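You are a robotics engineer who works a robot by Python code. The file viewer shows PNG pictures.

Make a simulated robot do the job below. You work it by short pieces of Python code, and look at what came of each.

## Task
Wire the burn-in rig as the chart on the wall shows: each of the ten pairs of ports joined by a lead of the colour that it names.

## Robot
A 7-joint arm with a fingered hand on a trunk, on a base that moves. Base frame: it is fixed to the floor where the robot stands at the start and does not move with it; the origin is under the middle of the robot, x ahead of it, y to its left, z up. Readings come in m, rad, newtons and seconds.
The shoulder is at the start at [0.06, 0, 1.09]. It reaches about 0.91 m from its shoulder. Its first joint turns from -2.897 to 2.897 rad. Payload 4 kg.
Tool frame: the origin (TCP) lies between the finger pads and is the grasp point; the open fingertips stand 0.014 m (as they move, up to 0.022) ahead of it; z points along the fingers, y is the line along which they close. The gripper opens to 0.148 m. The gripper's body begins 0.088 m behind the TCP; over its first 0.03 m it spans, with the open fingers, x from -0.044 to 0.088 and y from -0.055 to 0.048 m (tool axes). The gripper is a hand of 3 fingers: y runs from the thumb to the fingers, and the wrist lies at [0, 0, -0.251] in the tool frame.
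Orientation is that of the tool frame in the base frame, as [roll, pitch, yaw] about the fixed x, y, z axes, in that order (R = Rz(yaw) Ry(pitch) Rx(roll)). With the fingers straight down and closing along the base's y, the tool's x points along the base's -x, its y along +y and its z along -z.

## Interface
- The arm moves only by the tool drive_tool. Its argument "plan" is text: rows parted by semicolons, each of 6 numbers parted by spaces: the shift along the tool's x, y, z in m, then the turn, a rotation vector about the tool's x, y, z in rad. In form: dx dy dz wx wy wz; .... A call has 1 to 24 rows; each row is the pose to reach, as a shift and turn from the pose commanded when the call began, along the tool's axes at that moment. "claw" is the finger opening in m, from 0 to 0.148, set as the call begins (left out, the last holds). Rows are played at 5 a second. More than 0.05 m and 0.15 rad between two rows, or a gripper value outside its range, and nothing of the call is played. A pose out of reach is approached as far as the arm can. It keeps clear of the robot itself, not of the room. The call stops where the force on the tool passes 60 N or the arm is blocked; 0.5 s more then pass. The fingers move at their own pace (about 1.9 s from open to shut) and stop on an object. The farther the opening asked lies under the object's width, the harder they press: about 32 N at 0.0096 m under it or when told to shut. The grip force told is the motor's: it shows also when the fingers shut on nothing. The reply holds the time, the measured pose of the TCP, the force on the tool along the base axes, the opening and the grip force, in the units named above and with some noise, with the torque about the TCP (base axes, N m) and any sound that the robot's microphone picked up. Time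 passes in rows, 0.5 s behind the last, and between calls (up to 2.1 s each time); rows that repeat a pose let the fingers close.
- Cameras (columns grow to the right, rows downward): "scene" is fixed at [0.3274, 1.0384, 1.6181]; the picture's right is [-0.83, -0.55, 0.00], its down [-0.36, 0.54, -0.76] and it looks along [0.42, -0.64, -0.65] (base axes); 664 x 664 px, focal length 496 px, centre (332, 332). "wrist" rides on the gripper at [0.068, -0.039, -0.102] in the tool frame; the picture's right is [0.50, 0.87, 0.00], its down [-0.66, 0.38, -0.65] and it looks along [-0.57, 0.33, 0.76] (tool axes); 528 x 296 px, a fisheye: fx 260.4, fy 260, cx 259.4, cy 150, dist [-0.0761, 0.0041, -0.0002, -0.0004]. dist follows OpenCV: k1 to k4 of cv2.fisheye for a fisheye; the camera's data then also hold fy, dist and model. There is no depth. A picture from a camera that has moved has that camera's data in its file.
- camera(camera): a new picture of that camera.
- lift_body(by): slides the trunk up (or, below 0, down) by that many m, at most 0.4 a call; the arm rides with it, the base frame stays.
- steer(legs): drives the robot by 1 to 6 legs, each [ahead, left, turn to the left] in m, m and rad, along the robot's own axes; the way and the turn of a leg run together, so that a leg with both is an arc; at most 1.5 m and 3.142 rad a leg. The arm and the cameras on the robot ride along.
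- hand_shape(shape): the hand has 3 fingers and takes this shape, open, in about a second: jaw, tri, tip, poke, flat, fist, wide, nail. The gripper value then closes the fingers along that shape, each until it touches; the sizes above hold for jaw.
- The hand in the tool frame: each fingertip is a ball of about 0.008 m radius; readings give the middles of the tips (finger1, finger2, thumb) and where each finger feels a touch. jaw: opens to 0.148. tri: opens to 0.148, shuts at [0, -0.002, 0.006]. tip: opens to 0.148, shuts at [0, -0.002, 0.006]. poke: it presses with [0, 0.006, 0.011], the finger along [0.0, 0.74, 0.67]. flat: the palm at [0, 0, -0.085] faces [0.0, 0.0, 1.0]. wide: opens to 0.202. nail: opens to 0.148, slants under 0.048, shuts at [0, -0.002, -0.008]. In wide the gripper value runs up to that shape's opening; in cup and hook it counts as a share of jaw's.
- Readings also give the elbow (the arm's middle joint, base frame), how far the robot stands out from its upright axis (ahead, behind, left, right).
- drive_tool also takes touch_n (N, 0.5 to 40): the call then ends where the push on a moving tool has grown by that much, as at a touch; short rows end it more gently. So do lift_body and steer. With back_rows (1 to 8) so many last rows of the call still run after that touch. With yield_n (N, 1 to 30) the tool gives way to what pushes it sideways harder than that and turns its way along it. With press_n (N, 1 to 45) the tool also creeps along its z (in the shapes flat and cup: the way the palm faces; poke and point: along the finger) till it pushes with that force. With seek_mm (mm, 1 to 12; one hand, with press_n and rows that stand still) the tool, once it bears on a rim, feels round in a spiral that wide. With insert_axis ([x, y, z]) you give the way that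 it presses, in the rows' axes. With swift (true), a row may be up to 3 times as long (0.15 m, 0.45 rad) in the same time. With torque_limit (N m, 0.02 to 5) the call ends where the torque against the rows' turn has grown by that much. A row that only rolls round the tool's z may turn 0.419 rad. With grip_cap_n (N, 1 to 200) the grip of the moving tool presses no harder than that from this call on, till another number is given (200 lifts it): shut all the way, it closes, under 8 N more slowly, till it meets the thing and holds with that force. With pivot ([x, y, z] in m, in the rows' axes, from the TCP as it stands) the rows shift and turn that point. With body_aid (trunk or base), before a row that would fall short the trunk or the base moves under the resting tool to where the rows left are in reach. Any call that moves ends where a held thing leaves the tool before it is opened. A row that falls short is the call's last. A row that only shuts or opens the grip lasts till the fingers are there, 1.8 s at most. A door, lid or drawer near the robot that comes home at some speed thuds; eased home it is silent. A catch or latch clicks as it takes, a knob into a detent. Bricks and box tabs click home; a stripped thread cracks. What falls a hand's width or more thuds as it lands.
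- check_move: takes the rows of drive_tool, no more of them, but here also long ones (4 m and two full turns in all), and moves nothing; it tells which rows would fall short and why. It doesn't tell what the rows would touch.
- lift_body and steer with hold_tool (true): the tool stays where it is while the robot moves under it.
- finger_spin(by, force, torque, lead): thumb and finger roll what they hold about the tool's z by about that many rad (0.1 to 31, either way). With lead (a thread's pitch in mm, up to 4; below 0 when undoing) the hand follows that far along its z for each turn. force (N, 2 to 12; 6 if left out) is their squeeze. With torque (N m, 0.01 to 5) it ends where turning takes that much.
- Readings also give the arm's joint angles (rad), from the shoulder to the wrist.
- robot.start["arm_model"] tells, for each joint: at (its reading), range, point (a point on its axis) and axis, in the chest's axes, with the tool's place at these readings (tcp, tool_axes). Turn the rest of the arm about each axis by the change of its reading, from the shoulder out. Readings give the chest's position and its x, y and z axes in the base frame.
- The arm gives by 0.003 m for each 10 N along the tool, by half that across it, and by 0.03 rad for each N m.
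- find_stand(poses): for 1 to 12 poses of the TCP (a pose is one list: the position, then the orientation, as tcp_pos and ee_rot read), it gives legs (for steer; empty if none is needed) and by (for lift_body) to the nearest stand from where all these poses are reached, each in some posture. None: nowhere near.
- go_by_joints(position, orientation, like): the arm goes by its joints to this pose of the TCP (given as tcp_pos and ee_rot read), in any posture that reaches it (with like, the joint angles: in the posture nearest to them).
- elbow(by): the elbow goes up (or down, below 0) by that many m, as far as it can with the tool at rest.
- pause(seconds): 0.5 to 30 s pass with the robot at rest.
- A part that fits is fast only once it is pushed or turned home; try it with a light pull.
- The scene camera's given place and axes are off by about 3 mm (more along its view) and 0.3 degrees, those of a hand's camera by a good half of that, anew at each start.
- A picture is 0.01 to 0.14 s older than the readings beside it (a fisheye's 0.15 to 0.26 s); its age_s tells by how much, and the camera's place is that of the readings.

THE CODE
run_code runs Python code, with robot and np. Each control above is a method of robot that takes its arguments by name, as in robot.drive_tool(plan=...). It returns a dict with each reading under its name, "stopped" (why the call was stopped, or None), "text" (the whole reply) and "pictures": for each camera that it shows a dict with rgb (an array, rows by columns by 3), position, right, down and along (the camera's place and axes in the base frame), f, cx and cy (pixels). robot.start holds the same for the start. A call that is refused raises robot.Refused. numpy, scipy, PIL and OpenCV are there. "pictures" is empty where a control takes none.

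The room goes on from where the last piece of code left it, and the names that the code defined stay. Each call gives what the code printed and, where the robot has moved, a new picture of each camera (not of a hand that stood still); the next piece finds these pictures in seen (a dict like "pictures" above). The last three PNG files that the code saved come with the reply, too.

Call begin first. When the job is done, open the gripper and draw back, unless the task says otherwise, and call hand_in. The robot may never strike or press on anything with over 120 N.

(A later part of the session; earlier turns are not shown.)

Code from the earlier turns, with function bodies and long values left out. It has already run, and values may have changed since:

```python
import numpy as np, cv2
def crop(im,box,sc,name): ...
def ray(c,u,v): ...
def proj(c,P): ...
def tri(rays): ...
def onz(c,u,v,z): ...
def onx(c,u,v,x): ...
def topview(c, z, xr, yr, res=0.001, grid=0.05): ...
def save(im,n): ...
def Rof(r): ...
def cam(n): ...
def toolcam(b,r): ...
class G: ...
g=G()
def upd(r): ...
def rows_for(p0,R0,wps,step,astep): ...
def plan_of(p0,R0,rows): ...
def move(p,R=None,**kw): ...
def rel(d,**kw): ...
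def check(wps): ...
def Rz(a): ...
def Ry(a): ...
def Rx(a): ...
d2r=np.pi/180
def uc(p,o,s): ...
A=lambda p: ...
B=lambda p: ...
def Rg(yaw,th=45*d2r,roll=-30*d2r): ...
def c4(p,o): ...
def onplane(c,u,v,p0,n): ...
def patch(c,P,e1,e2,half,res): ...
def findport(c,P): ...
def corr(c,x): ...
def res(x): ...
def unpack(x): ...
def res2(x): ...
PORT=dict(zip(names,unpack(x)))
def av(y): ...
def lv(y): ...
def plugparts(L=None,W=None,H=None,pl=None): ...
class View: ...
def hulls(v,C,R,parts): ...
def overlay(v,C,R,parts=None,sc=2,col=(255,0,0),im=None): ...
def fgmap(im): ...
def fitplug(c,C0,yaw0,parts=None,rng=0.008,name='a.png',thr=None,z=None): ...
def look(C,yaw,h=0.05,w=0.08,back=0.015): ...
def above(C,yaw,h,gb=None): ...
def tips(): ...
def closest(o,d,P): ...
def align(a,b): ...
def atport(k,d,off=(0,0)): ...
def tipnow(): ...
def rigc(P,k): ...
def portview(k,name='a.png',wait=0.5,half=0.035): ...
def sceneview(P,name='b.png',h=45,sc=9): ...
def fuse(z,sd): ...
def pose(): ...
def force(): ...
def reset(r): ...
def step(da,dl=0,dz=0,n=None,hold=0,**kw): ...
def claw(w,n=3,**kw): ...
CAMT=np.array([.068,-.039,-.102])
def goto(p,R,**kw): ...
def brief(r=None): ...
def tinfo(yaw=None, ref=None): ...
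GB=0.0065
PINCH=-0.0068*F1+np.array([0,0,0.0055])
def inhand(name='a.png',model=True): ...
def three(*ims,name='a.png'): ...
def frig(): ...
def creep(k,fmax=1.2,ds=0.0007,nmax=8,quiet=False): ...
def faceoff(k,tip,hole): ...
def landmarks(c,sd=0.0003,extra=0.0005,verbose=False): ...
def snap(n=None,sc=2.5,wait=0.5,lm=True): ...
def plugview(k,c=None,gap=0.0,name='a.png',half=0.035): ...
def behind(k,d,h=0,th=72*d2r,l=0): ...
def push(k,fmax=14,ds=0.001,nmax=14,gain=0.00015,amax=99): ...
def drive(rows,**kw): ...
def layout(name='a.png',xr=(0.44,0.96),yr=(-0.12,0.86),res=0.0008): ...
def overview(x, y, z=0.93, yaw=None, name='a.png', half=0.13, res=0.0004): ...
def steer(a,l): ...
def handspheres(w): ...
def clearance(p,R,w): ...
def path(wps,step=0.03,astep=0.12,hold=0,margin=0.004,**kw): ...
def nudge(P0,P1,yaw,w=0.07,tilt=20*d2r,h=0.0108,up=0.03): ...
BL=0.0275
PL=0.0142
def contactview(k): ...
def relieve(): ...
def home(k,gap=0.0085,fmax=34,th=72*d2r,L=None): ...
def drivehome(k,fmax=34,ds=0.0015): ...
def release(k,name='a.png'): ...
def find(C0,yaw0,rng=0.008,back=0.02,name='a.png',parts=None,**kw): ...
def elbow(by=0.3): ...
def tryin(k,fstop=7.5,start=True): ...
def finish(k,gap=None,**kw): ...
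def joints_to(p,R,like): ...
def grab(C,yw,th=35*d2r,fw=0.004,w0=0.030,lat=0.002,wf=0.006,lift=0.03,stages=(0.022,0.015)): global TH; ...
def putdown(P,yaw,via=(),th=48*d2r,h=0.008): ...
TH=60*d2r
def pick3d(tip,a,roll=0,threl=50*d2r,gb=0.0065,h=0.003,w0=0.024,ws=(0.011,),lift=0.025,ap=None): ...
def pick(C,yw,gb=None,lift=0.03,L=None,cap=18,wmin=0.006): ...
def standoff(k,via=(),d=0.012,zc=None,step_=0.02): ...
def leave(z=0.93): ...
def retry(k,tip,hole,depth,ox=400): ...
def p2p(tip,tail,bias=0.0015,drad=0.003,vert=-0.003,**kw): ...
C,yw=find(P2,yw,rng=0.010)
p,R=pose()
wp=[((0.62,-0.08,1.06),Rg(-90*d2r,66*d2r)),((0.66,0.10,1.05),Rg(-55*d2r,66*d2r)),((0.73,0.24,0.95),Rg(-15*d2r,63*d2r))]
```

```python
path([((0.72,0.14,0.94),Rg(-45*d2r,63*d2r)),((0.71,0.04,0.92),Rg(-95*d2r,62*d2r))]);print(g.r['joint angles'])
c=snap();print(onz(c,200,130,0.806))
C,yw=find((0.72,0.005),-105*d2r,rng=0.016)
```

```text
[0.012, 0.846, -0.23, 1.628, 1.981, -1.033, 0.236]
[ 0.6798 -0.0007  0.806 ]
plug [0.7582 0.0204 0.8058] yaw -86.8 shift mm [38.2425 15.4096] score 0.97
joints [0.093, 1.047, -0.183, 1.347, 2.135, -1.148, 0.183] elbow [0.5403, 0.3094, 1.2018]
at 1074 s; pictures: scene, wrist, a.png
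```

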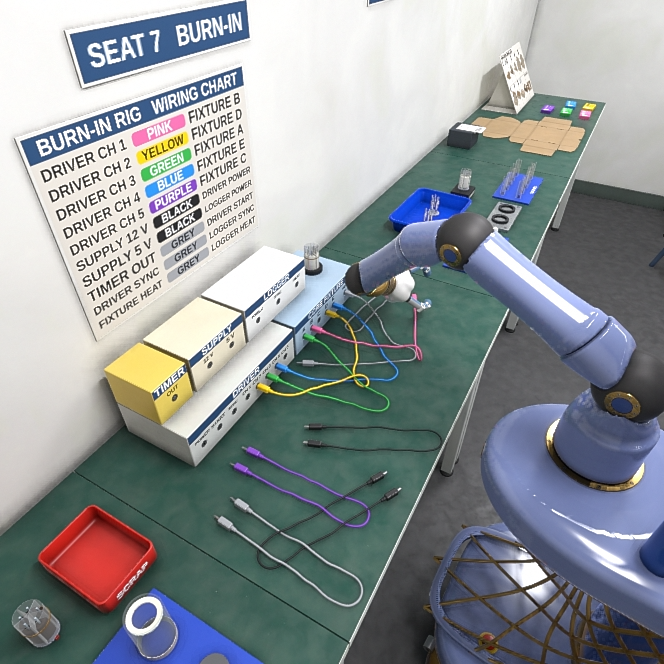

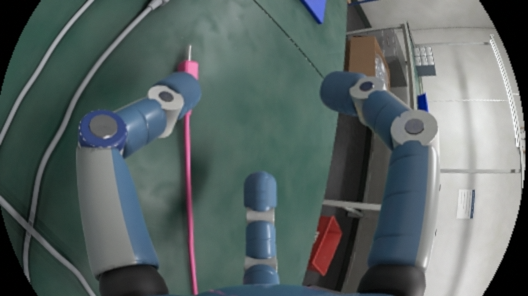

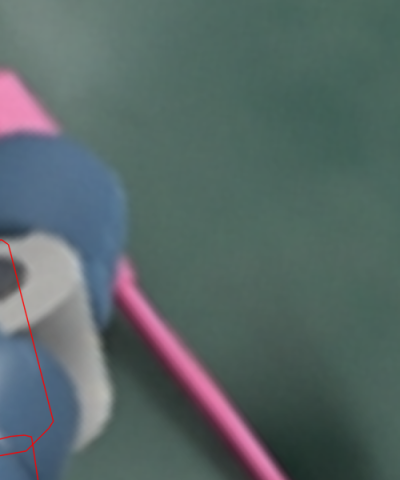

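```python
def guess(tip,back,c=None):
    c=c or g.c;A=onz(c,*tip,0.806);B=onz(c,*back,0.804);a=A-B;y=np.arctan2(a[1],a[0]);C=A-av(y)*(BL/2+PL);print('guess',C,y/d2r);return C,y
C,yw=guess((190,45),(188,125))
C,yw=find(C,yw,rng=0.004)
```

```text
guess [ 0.7444 -0.0083  0.806 ] -60.560175357103574
plug [ 0.7456 -0.0063  0.8058] yaw -62.2 shift mm [1.2006 2.0126] score 0.86
joints [0.063, 0.826, -0.36, 1.972, 0.904, -0.607, 0.904] elbow [0.5033, 0.318, 1.2656]
at 1076 s; pictures: scene, wrist, a.png
```

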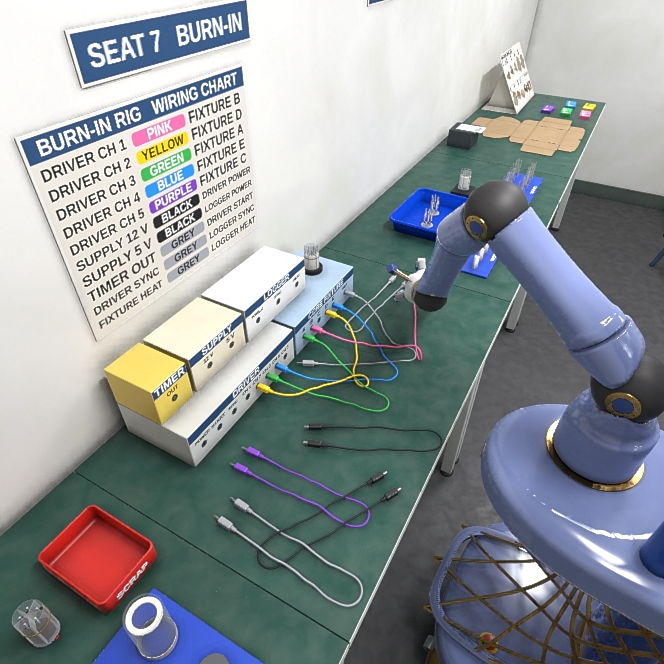

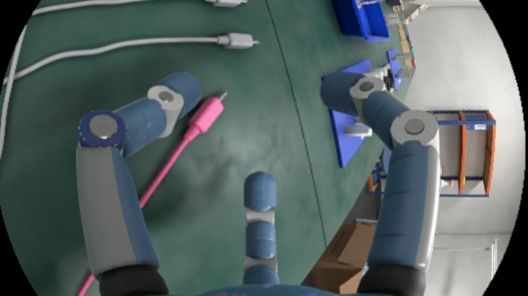

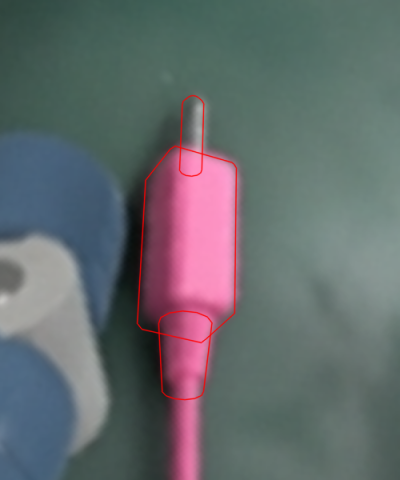

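```python
pick(C+0.0005*av(yw)-0.0005*lv(yw),yw)
p,R=pose()
wp=[((0.68,0.03,0.92),R),((0.62,0.22,0.98),Rg(-65*d2r,63*d2r)),((0.66,0.42,0.96),Rg(-45*d2r,63*d2r)),((0.75,0.51,0.91),Rg(-10*d2r,TH))]
print(check(wp).split('\n')[0]);path(wp,step=0.025,astep=0.1);brief();print(g.r['joint angles'])
standoff('CH1')
```

```text
STOPPED stopped in row 9: the force on the tool changed by as much as was aske
F [-0.2  0.   1.7]  tips [[7.6, 0.1, 25.3], [1.3, -12.9, 9.8], [0.5, 12.4, 9.6]] touch [None, [1.2, -6.5, 9.7], [0.2, 6.0, 9.2]]
F [ 0.2 -0.6  3.3] w 0.0151 gf 17.7  tips [[0.6, 0.2, 19.2], [0.9, -10.9, 10.8], [0.4, 11.5, 8.9]] touch [[6.4, -2.6, 12.0], [1.9, -6.6, 10.1], [0.5, 6.0, 10.0]]
t 1088.5 p [0.7438, -0.0, 0.8459] cp [0.7423 0.0001 0.8465] F [0.2 0.4 0.2] w 0.0151 gf 16.8 stop 
every row is in reach
t 1095.5 p [0.7524, 0.5107, 0.9091] cp [0.751  0.5103 0.9096] F [-0.9  1.   0. ] w 0.0156 gf 17.7 stop 
[-0.602, 0.593, -0.021, 2.187, 0.977, -0.808, 0.709]
t 1099.9 p [0.822, 0.5398, 0.846] cp [0.8223 0.5404 0.8454] F [-0.27 -0.41 -0.54] w 0.0154 gf 18.0 stop 
  tips [[0.6, 1.3, 47.4], [1.2, -9.6, 39.6], [0.3, 11.5, 37.4]] touch [[2.8, -0.8, 40.7], [1.0, -5.2, 39.7], [-0.2, 7.2, 37.7]]
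tip [-11.2822   0.9049  -1.2237] joints [-0.421, 0.829, 0.021, 1.977, 0.492, -0.747, 0.853] elbow [0.4825, 0.4585, 1.2666]
at 1100 s; pictures: scene, wrist, a.png
```

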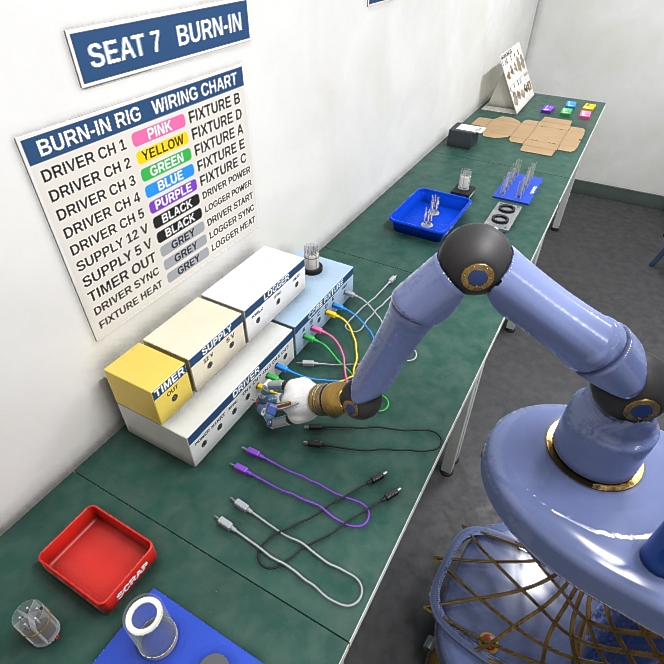

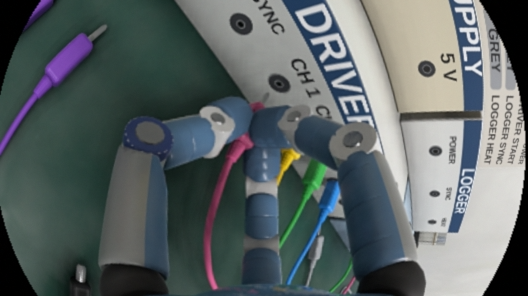

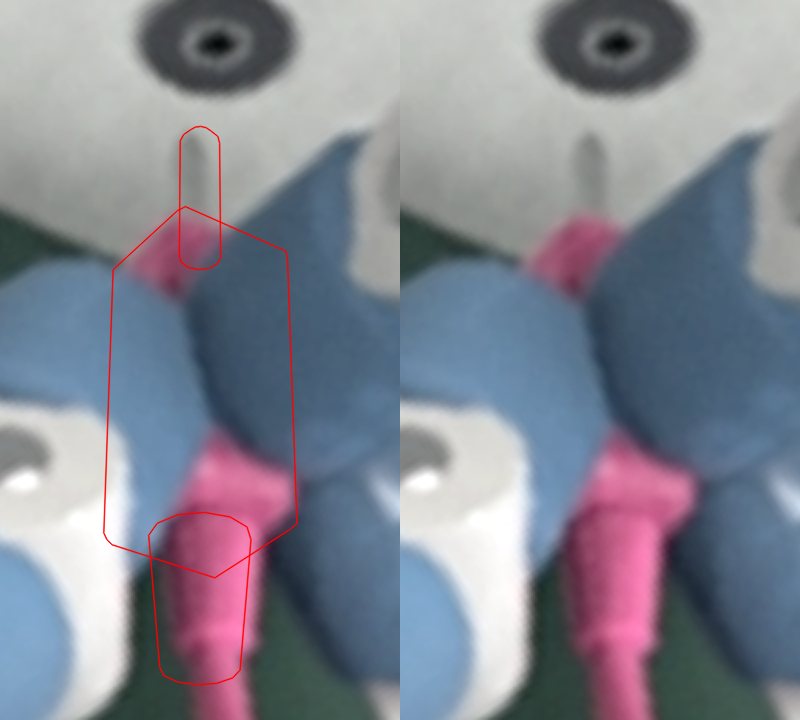

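```python
p2p((191,133),(216,642))
if finish('CH1',fstop=6.5):
    leave();path([((0.72,0.15,1.02),Rg(-10*d2r,63*d2r))]);layout('b.png',res=0.001)
```

```text
res [ 1.03 -1.03 -0.8  -1.89] tip moved [ 0.9 -0.1 -1.6] pitch -2.4 yaw 1.5
-1.7 [ 0.5 -0.  -0.4]; -0.7 [-0.1 -0.1 -0.2]; 0.4 [-0.1 -0.  -0.1]; 1.6 [0.  0.  0.1]; 2.1 [-1.  -0.9  0.1]; 3.5 [-0.3 -0.6  0.1]; 4.2 [-0.8 -1.9  0.1]; 4.6 [-2.  -1.3  0.5]; 5.3 [-2.2 -1.   0.2]; 5.8 [-3.5 -0.4  0.1]; 6.5 [-4.5 -0.8  0.7]; 8.0 [-3.2 -0.1  0.4]; 8.7 [-3.8 -0.2  0.6]; 9.2 [-5.2 -0.1  0.6]; 
tip [11.1426 -1.9471  0.342 ]
in 9.226312540277899
F [-0.4 -0.2  1.8] w 0.0042  tips [[8.8, -0.2, 42.9], [4.0, -9.2, 28.2], [4.0, 9.3, 29.9]] touch [[11.5, -1.5, 37.6], [5.5, -3.2, 30.9], [5.3, 3.6, 31.5]]
0.8 [-2. -1.  4.] ; 1.3 [-5. -2.  4.] ; 1.6 [-8. -1.  3.] ; 2.2 [-11.  -1.   3.] ; 3.1 [-12.  -1.   2.] ; 3.7 [-15.  -1.   3.] ; 4.5 [-17.  -1.   3.] ; 6.5 [-15.  -1.   4.] ; 8.4 [-14.  -1.   3.] snap; 7.8 [-20.  -2.   3.] ; 
SNAP None
j [-0.545, 0.534, -0.01, 2.265, 0.592, -0.801, 0.84]
at 1150 s; pictures: scene, wrist, a.png, b.png
```

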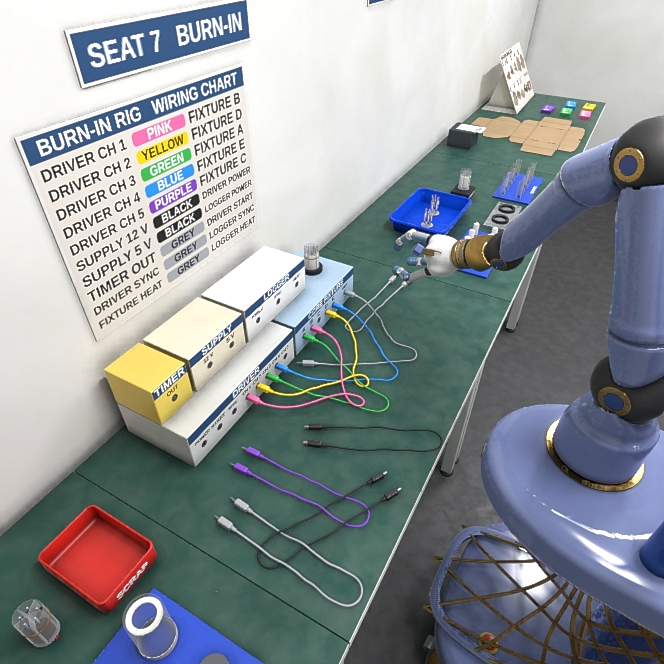

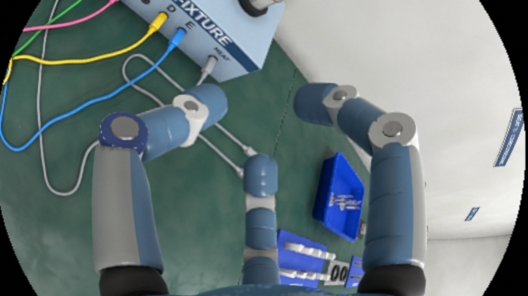

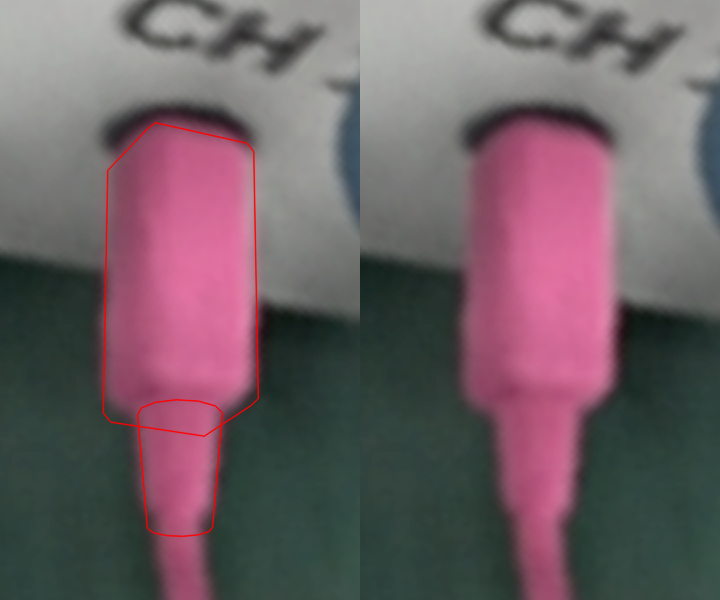

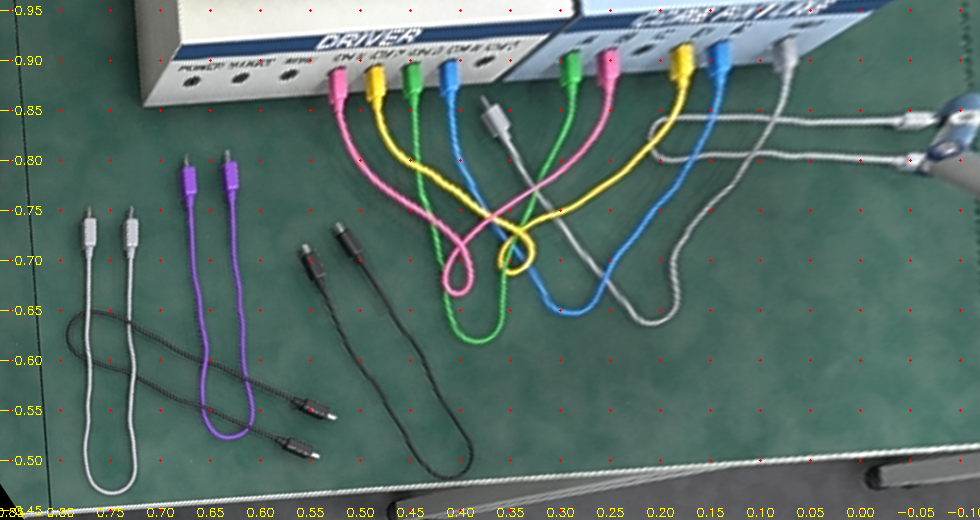

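```python
move((0.74,0.35,1.0),Rg(0,60*d2r));steer(-0.13,0.22);print(g.r['joint angles'])
c=overview(0.64,0.66,0.97,name='a.png',half=0.17,res=0.0004);print(g.r['joint angles'])
```

```text
base [0.043, 0.5651, 0.009] None
[-0.162, 0.202, -0.148, 2.435, 0.017, -0.541, 1.066]
[-0.595, 0.38, -0.456, 2.068, 1.311, 0.061, 0.972]
at 1160 s; pictures: scene, wrist, a.png
```

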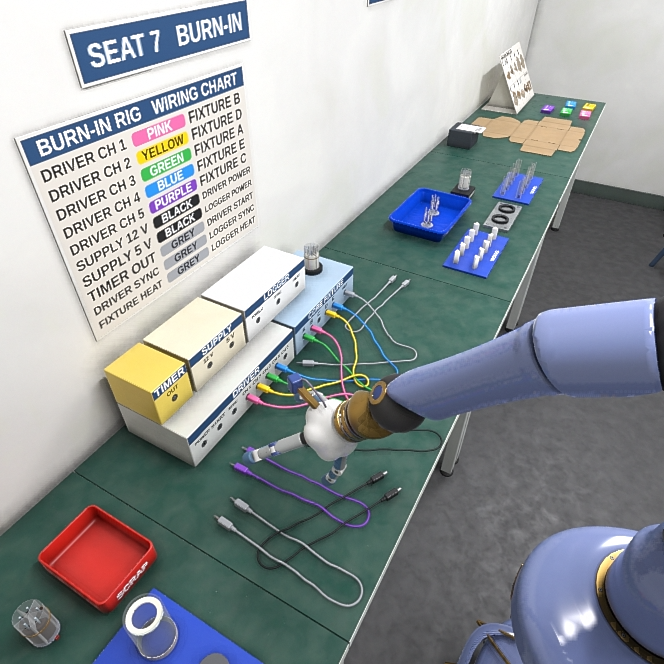

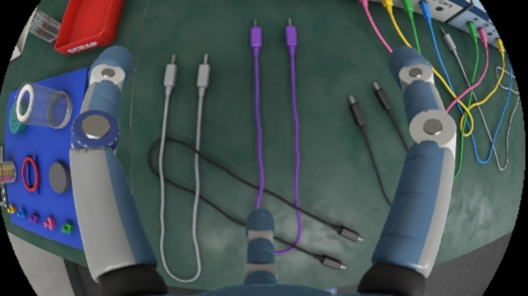

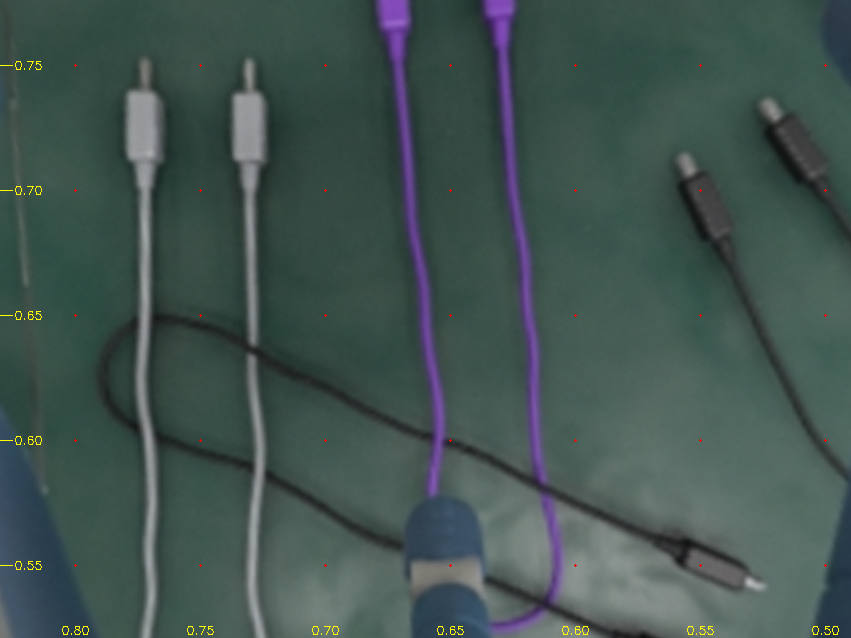

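```python
import inspect, time
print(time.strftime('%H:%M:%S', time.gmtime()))
names=[k for k,v in globals().items() if callable(v) and getattr(v,'__module__',None) in ('__main__',None) and not k.startswith('_')]
print(names)
print(PORT)
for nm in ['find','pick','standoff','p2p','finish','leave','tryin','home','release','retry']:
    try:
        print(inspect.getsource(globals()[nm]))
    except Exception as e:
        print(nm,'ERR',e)
layout('lay')
```

```text
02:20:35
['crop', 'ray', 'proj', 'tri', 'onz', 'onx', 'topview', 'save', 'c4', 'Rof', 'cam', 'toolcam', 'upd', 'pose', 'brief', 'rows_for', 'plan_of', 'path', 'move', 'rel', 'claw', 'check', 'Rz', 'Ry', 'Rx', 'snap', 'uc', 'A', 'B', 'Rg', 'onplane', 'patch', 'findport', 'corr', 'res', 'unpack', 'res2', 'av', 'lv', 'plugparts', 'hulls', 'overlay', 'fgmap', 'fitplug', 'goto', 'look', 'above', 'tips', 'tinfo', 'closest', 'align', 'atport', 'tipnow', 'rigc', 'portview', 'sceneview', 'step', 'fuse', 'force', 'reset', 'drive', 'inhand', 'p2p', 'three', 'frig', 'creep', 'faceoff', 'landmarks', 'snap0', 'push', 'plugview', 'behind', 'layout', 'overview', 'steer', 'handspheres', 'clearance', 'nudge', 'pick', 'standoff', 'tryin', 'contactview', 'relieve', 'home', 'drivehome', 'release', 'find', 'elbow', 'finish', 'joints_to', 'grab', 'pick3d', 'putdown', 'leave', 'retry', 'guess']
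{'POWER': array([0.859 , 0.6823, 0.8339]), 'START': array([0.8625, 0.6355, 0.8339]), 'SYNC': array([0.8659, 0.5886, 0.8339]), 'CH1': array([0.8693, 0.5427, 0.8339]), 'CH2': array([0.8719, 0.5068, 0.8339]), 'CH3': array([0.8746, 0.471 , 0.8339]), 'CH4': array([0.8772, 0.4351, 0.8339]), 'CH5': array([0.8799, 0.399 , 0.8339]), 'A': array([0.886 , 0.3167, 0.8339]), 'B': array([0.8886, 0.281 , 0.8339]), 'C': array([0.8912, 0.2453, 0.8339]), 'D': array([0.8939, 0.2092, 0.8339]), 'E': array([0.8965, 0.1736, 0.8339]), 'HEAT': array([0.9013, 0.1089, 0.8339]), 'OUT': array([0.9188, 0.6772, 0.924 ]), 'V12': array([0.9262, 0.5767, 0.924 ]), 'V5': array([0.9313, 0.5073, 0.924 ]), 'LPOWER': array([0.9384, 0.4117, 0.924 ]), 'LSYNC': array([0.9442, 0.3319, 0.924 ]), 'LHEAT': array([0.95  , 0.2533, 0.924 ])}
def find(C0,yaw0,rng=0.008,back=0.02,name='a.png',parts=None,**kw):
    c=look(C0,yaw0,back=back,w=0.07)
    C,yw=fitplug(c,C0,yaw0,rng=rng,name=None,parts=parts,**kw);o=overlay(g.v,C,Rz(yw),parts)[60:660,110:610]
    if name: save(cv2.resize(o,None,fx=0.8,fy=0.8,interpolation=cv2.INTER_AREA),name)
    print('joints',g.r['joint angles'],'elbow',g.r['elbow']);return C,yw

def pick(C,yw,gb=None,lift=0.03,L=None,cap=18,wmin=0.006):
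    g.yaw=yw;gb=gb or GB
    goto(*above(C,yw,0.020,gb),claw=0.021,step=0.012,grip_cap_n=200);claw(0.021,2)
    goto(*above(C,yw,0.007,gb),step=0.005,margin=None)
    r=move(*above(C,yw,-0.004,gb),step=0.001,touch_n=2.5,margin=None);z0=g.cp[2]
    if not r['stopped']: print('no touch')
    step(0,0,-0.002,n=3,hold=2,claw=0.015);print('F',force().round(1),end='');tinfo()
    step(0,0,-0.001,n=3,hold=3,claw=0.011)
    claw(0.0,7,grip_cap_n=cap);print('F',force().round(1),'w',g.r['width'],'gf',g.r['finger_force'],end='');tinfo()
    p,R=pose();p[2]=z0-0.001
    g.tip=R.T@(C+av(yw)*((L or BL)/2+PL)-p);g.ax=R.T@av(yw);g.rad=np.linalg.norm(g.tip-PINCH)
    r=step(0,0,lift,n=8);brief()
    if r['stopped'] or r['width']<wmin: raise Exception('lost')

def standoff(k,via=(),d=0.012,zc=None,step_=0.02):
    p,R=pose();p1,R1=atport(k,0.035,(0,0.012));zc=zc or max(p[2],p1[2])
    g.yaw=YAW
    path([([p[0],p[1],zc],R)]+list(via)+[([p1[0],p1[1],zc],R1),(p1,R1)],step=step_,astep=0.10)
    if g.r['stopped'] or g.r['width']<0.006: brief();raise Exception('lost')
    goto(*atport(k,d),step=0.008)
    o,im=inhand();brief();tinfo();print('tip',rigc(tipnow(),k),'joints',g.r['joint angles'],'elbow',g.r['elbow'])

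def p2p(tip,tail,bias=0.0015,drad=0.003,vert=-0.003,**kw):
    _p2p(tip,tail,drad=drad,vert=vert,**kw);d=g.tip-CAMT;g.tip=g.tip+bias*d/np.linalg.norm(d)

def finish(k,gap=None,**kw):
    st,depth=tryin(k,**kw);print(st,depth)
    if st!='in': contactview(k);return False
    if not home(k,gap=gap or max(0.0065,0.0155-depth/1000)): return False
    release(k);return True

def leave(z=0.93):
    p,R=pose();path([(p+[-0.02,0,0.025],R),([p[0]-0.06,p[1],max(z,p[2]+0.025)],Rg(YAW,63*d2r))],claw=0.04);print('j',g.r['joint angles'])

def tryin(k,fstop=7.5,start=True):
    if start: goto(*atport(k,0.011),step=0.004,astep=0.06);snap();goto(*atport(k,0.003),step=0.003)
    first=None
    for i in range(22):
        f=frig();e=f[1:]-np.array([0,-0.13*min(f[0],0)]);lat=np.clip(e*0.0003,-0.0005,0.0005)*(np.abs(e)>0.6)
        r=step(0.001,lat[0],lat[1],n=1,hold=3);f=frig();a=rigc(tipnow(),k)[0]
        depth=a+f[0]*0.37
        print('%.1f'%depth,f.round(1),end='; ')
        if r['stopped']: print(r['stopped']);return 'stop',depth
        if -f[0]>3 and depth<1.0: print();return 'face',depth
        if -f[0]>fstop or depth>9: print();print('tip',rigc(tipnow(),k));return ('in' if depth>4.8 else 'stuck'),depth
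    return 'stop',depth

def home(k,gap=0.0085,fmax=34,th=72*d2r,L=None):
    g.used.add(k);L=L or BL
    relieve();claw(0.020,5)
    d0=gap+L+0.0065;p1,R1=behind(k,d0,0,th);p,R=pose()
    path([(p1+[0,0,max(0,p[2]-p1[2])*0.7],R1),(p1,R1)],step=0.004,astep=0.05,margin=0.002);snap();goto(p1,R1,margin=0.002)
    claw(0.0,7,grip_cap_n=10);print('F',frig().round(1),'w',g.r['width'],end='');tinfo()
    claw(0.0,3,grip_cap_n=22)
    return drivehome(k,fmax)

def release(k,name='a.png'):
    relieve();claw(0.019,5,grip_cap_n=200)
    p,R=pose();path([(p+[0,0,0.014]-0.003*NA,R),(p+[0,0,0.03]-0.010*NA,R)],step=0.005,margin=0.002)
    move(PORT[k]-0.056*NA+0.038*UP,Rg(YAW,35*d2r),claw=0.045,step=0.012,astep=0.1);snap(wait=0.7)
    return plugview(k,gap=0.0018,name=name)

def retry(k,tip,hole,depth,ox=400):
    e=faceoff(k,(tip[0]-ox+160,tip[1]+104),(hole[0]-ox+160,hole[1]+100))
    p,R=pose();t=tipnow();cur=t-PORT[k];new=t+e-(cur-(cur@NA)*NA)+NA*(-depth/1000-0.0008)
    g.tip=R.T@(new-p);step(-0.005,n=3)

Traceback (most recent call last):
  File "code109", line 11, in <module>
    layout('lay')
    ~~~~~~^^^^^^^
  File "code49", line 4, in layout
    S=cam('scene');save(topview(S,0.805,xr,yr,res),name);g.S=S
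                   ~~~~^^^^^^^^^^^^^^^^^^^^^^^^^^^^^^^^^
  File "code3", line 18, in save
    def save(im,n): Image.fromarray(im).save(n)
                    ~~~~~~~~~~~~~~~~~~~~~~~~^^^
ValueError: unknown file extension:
at 1160 s; pictures: none, as the robot has not moved
```

```python
print(BL,PL,GB,TH,PINCH,CAMT)
layout('a.png')
```

```text
0.0275 0.0142 0.0065 1.0471975511965976 [-0.0059 -0.0034  0.0055] [ 0.068 -0.039 -0.102]
at 1160 s; pictures: a.png
```

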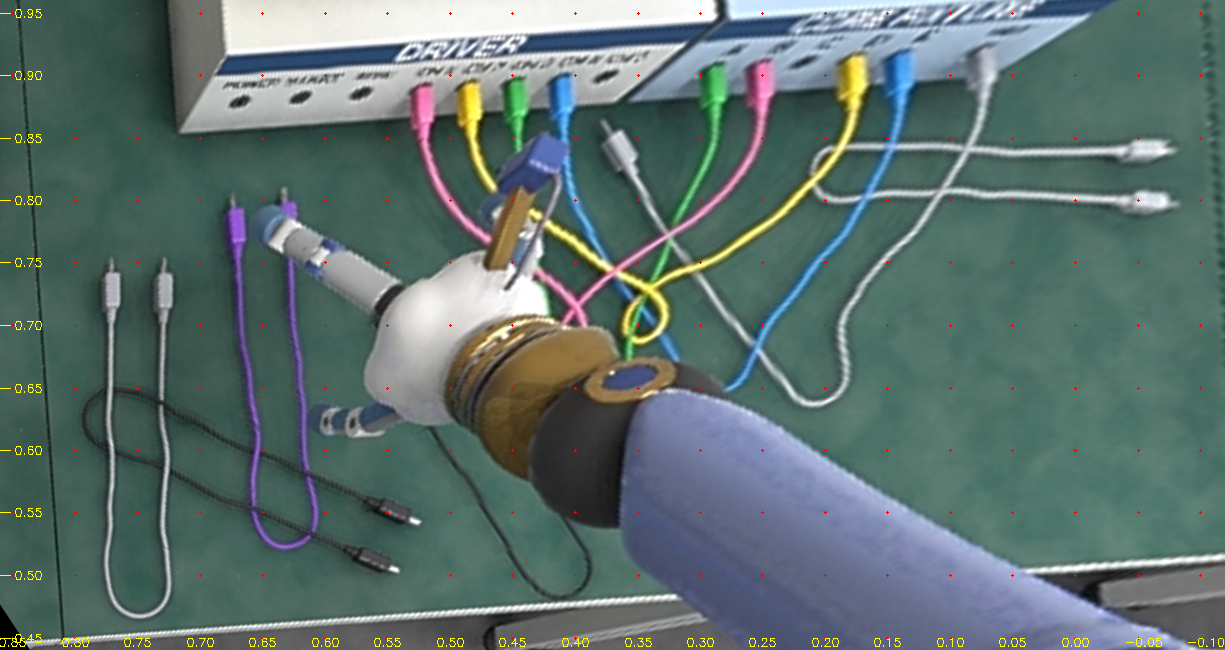

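```python
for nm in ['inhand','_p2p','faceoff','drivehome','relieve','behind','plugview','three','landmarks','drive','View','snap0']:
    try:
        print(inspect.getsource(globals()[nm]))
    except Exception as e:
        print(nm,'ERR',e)
c=snap('a.png')
```

```text
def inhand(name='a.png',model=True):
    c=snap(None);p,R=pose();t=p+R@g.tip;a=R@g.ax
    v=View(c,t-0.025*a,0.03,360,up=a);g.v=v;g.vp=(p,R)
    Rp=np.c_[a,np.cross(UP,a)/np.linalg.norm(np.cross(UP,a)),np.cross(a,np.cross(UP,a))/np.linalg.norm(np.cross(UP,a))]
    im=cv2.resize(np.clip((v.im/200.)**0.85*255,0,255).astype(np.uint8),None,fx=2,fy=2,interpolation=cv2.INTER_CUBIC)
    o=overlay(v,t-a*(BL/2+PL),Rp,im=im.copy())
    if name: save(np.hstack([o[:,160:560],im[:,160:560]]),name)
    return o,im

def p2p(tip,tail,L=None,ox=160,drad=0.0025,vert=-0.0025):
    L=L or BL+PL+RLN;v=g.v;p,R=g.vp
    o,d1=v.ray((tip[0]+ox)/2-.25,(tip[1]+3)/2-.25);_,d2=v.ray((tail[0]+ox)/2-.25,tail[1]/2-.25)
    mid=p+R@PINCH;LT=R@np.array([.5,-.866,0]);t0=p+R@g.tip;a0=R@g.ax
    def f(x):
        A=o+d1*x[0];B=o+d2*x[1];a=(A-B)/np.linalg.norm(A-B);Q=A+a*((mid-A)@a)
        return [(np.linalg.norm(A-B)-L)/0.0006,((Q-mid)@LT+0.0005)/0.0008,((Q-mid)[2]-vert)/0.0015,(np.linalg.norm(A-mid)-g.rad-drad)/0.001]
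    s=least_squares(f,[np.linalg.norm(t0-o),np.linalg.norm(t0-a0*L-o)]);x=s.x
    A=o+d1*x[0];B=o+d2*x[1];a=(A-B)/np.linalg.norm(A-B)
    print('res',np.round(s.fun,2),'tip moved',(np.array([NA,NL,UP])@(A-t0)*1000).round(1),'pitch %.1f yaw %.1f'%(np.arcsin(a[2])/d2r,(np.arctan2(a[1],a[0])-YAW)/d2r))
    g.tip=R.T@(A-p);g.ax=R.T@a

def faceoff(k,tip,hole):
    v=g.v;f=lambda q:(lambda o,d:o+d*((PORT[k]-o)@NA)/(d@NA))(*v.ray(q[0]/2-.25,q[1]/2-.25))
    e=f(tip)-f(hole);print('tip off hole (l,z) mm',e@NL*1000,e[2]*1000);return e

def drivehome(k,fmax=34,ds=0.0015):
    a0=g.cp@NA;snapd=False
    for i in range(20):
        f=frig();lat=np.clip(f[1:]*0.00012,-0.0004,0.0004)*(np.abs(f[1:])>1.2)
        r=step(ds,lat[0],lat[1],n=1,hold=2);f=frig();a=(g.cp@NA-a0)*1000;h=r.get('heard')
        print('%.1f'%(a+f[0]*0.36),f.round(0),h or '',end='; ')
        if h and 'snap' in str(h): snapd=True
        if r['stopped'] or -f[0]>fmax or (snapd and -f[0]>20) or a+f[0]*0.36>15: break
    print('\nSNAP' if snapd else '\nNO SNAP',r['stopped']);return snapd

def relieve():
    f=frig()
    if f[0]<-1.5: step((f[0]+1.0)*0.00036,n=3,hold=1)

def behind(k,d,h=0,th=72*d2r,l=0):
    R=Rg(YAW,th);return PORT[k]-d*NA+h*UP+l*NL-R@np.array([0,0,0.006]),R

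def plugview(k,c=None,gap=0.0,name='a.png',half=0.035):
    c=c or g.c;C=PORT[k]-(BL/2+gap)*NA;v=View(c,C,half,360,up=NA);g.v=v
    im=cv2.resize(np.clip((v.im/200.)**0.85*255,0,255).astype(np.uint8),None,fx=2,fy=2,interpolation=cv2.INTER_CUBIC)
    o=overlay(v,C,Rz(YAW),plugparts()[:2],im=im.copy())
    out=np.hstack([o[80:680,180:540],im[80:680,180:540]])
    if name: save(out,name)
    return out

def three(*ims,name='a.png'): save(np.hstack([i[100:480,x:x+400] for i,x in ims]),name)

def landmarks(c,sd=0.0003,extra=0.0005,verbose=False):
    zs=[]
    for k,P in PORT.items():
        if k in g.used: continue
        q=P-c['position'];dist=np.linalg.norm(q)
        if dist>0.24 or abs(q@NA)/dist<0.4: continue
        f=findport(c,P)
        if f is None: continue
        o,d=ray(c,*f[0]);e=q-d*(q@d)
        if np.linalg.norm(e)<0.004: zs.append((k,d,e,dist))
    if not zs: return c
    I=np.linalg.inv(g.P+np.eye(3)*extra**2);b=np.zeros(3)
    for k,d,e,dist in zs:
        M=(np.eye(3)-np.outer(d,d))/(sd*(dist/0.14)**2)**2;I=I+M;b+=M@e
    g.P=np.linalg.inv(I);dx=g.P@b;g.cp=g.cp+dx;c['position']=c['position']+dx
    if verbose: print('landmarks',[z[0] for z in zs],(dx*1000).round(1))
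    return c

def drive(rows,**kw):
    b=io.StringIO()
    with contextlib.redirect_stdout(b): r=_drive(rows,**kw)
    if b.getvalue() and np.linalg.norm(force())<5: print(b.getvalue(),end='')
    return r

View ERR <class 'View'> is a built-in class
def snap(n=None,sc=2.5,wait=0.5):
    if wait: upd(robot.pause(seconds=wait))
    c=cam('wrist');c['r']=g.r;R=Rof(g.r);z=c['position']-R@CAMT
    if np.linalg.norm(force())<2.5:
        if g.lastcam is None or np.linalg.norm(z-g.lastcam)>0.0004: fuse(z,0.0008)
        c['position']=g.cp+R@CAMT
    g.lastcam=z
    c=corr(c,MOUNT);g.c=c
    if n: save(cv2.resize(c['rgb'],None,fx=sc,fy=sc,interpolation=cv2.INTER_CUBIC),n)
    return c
at 1160 s; pictures: scene, wrist, a.png
```

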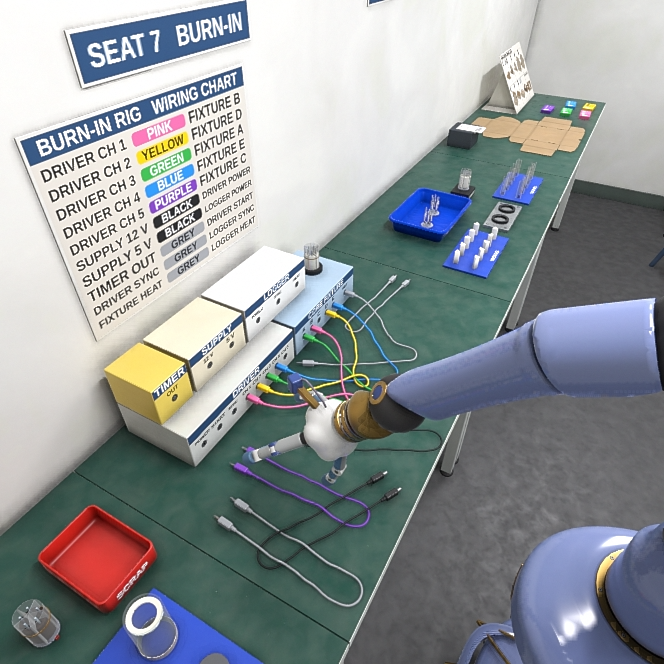

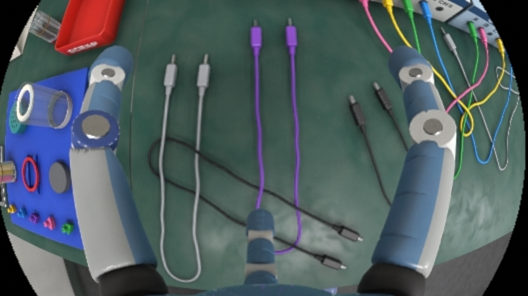

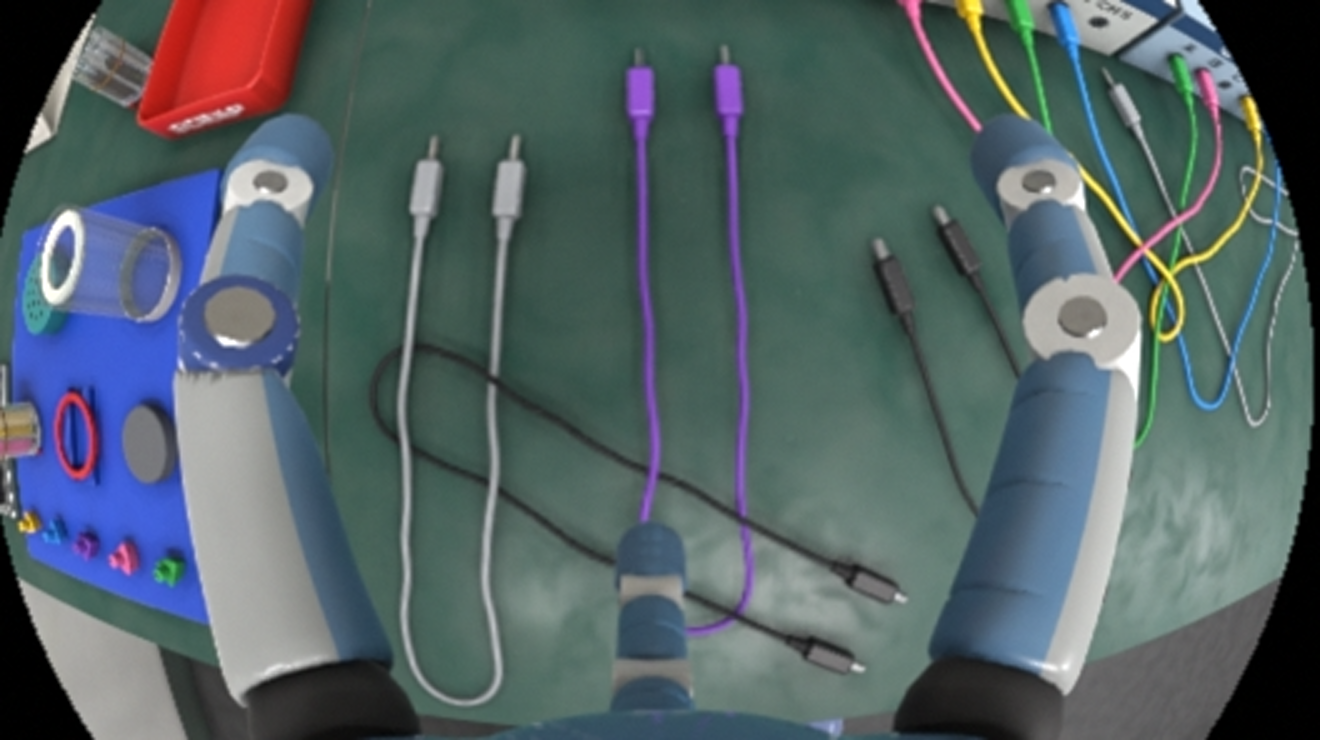

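```python
claw(0.07,6)
steer(0.02,-0.13)
R=Rg(2*d2r,TH);p=np.array([0.70,0.60,0.93])
joints_to(p,R,[0.3,0.8,0,2.0,0,-0.7,1.1])
print(check([atport('C',0.012)]))
C,yw=find(np.array([0.785,0.630,0.806]),2*d2r)
```

```text
base [0.0612, 0.4306, -0.005] None
joints [-0.342, 0.578, 0.093, 2.093, 0.621, -0.649, 0.682] elbow [0.3246, 0.5066, 1.3271] None
every row is in reach
fingertips at the last pose, as now bent (base frame): [[0.865, 0.244, 0.883], [0.838, 0.206, 0.825], [0.834, 0.28, 0.825]]
plug [0.7812 0.6312 0.8058] yaw 4.6 shift mm [-3.7589  1.2313] score 0.79
joints [-0.354, 0.853, 0.086, 1.798, 0.623, -0.642, 0.661] elbow [0.3819, 0.5305, 1.2574]
at 1169 s; pictures: scene, wrist, a.png
```

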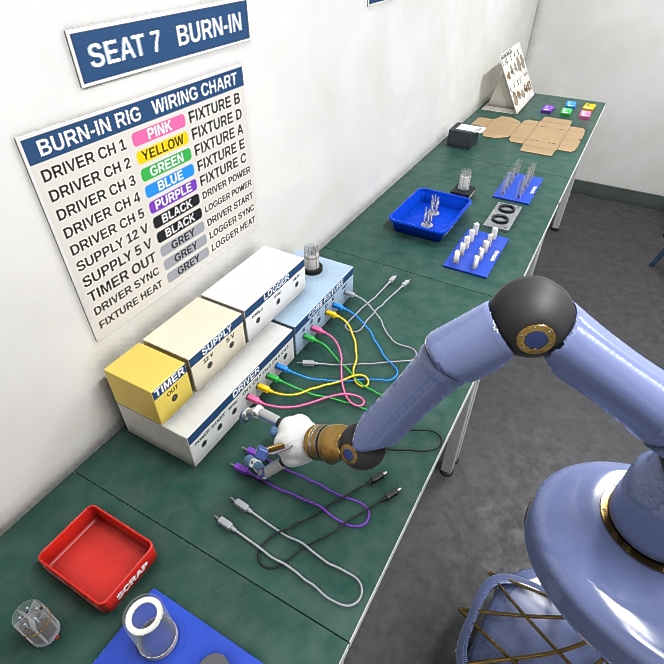

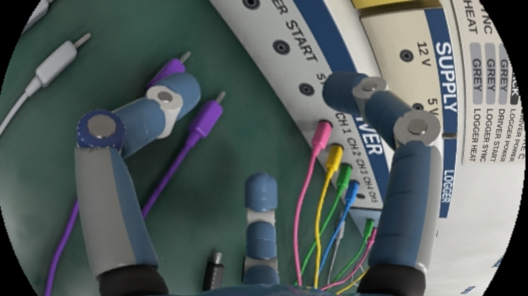

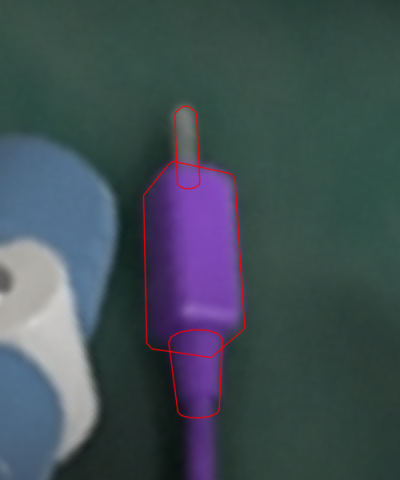

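```python
pick(C+0.0005*av(yw),yw)
p,R=pose()
path([([p[0]-0.02,p[1]-0.02,0.88],R),([0.70,0.50,0.90],R),([0.69,0.27,0.89],R)],step=0.018)
brief();layout('b.png')
standoff('C',zc=0.88)
```

```text
STOPPED stopped in row 8: the force on the tool changed by as much as was aske
F [ 0.1 -0.2  0.3]  tips [[1.6, -0.7, 20.8], [-0.1, -11.1, 9.5], [-0.2, 11.8, 9.5]] touch [None, [0.8, -5.8, 9.7], [0.4, 6.9, 9.2]]
F [-1.4  0.3  3.5] w 0.0136 gf 18.0  tips [[-0.6, -0.4, 17.9], [1.0, -9.9, 8.6], [0.7, 10.9, 8.6]] touch [[4.7, 0.0, 11.2], [1.4, -6.6, 8.2], [1.8, 6.6, 7.8]]
t 1182.9 p [0.773, 0.6308, 0.8481] cp [0.7737 0.6308 0.8468] F [ 0.5 -0.2  0.4] w 0.0135 gf 16.1 stop 
t 1188.0 p [0.6907, 0.2696, 0.8886] cp [0.6903 0.2698 0.8894] F [ 0.5 -0.6 -0.2] w 0.014 gf 17.9 stop 
t 1193.3 p [0.8431, 0.2434, 0.8458] cp [0.8429 0.2426 0.8453] F [-0.08  0.06 -0.07] w 0.0115 gf 12.9 stop 
  tips [[0.9, 0.1, 46.6], [2.6, -11.5, 39.6], [0.8, 11.2, 36.6]] touch [[4.3, -3.7, 39.9], [2.2, -5.5, 40.5], [1.3, 5.9, 38.1]]
tip [-12.5445   0.9319  -1.3013] joints [0.565, 1.075, 0.274, 1.403, -0.918, -0.368, 1.452] elbow [0.3917, 0.2732, 1.1945]
at 1193 s; pictures: scene, wrist, b.png, a.png
```

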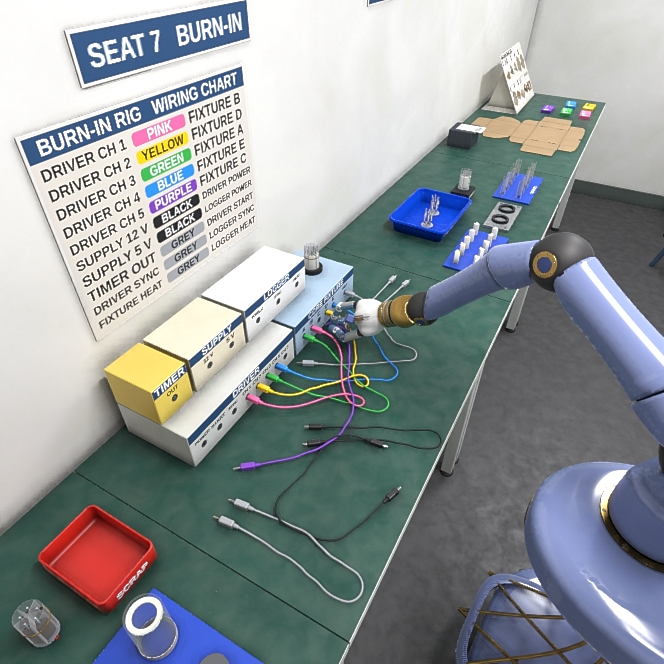

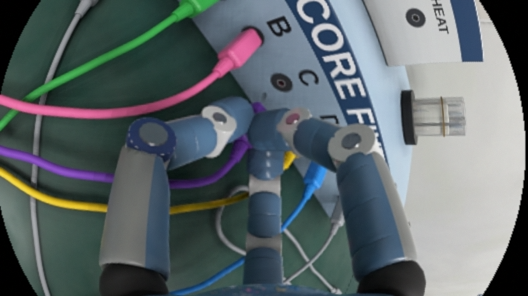

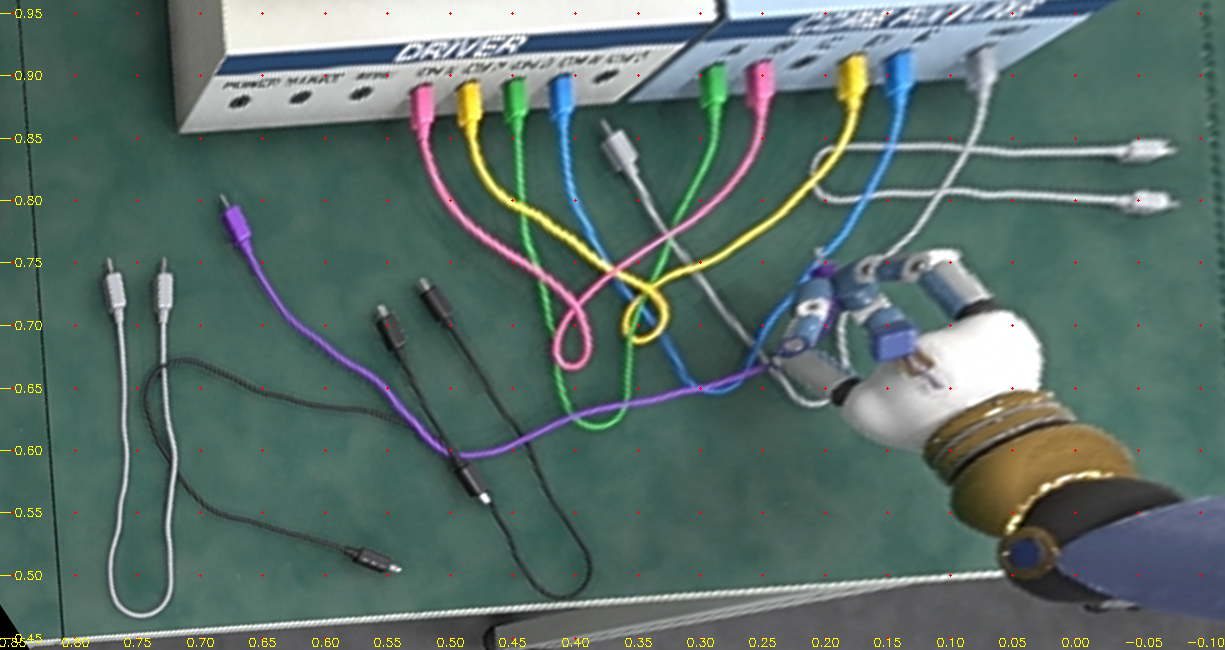

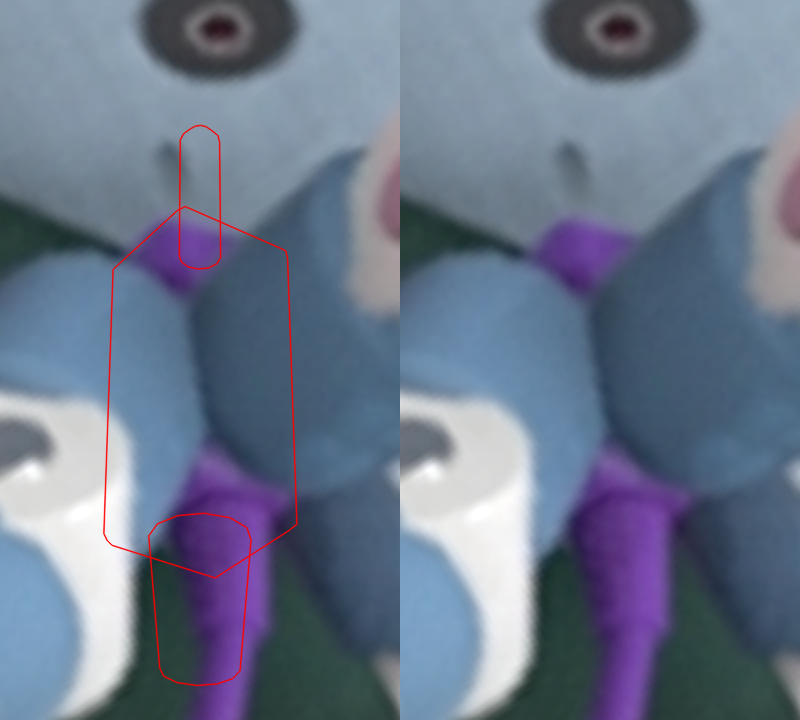

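```python
for i in range(3):
    upd(robot.pause(seconds=0.5));print(g.r['width'],g.r['finger_force'],end='');tinfo()
o,im=inhand()
```

```text
0.0115 12.5  tips [[0.9, 0.1, 46.6], [2.6, -11.5, 39.6], [0.8, 11.2, 36.6]] touch [[4.6, -3.6, 39.3], [3.1, -5.6, 39.9], [1.6, 6.2, 37.7]]
0.0115 12.3  tips [[0.9, 0.1, 46.6], [2.6, -11.5, 39.6], [0.8, 11.2, 36.6]] touch [[4.4, -3.8, 39.3], [2.4, -5.9, 39.2], [1.0, 5.9, 37.4]]
0.0115 12.8  tips [[0.9, 0.1, 46.6], [2.6, -11.5, 39.6], [0.8, 11.2, 36.6]] touch [[4.9, -3.6, 40.2], [2.9, -5.2, 39.2], [1.3, 6.2, 37.5]]
at 1195 s; pictures: scene, wrist, a.png
```

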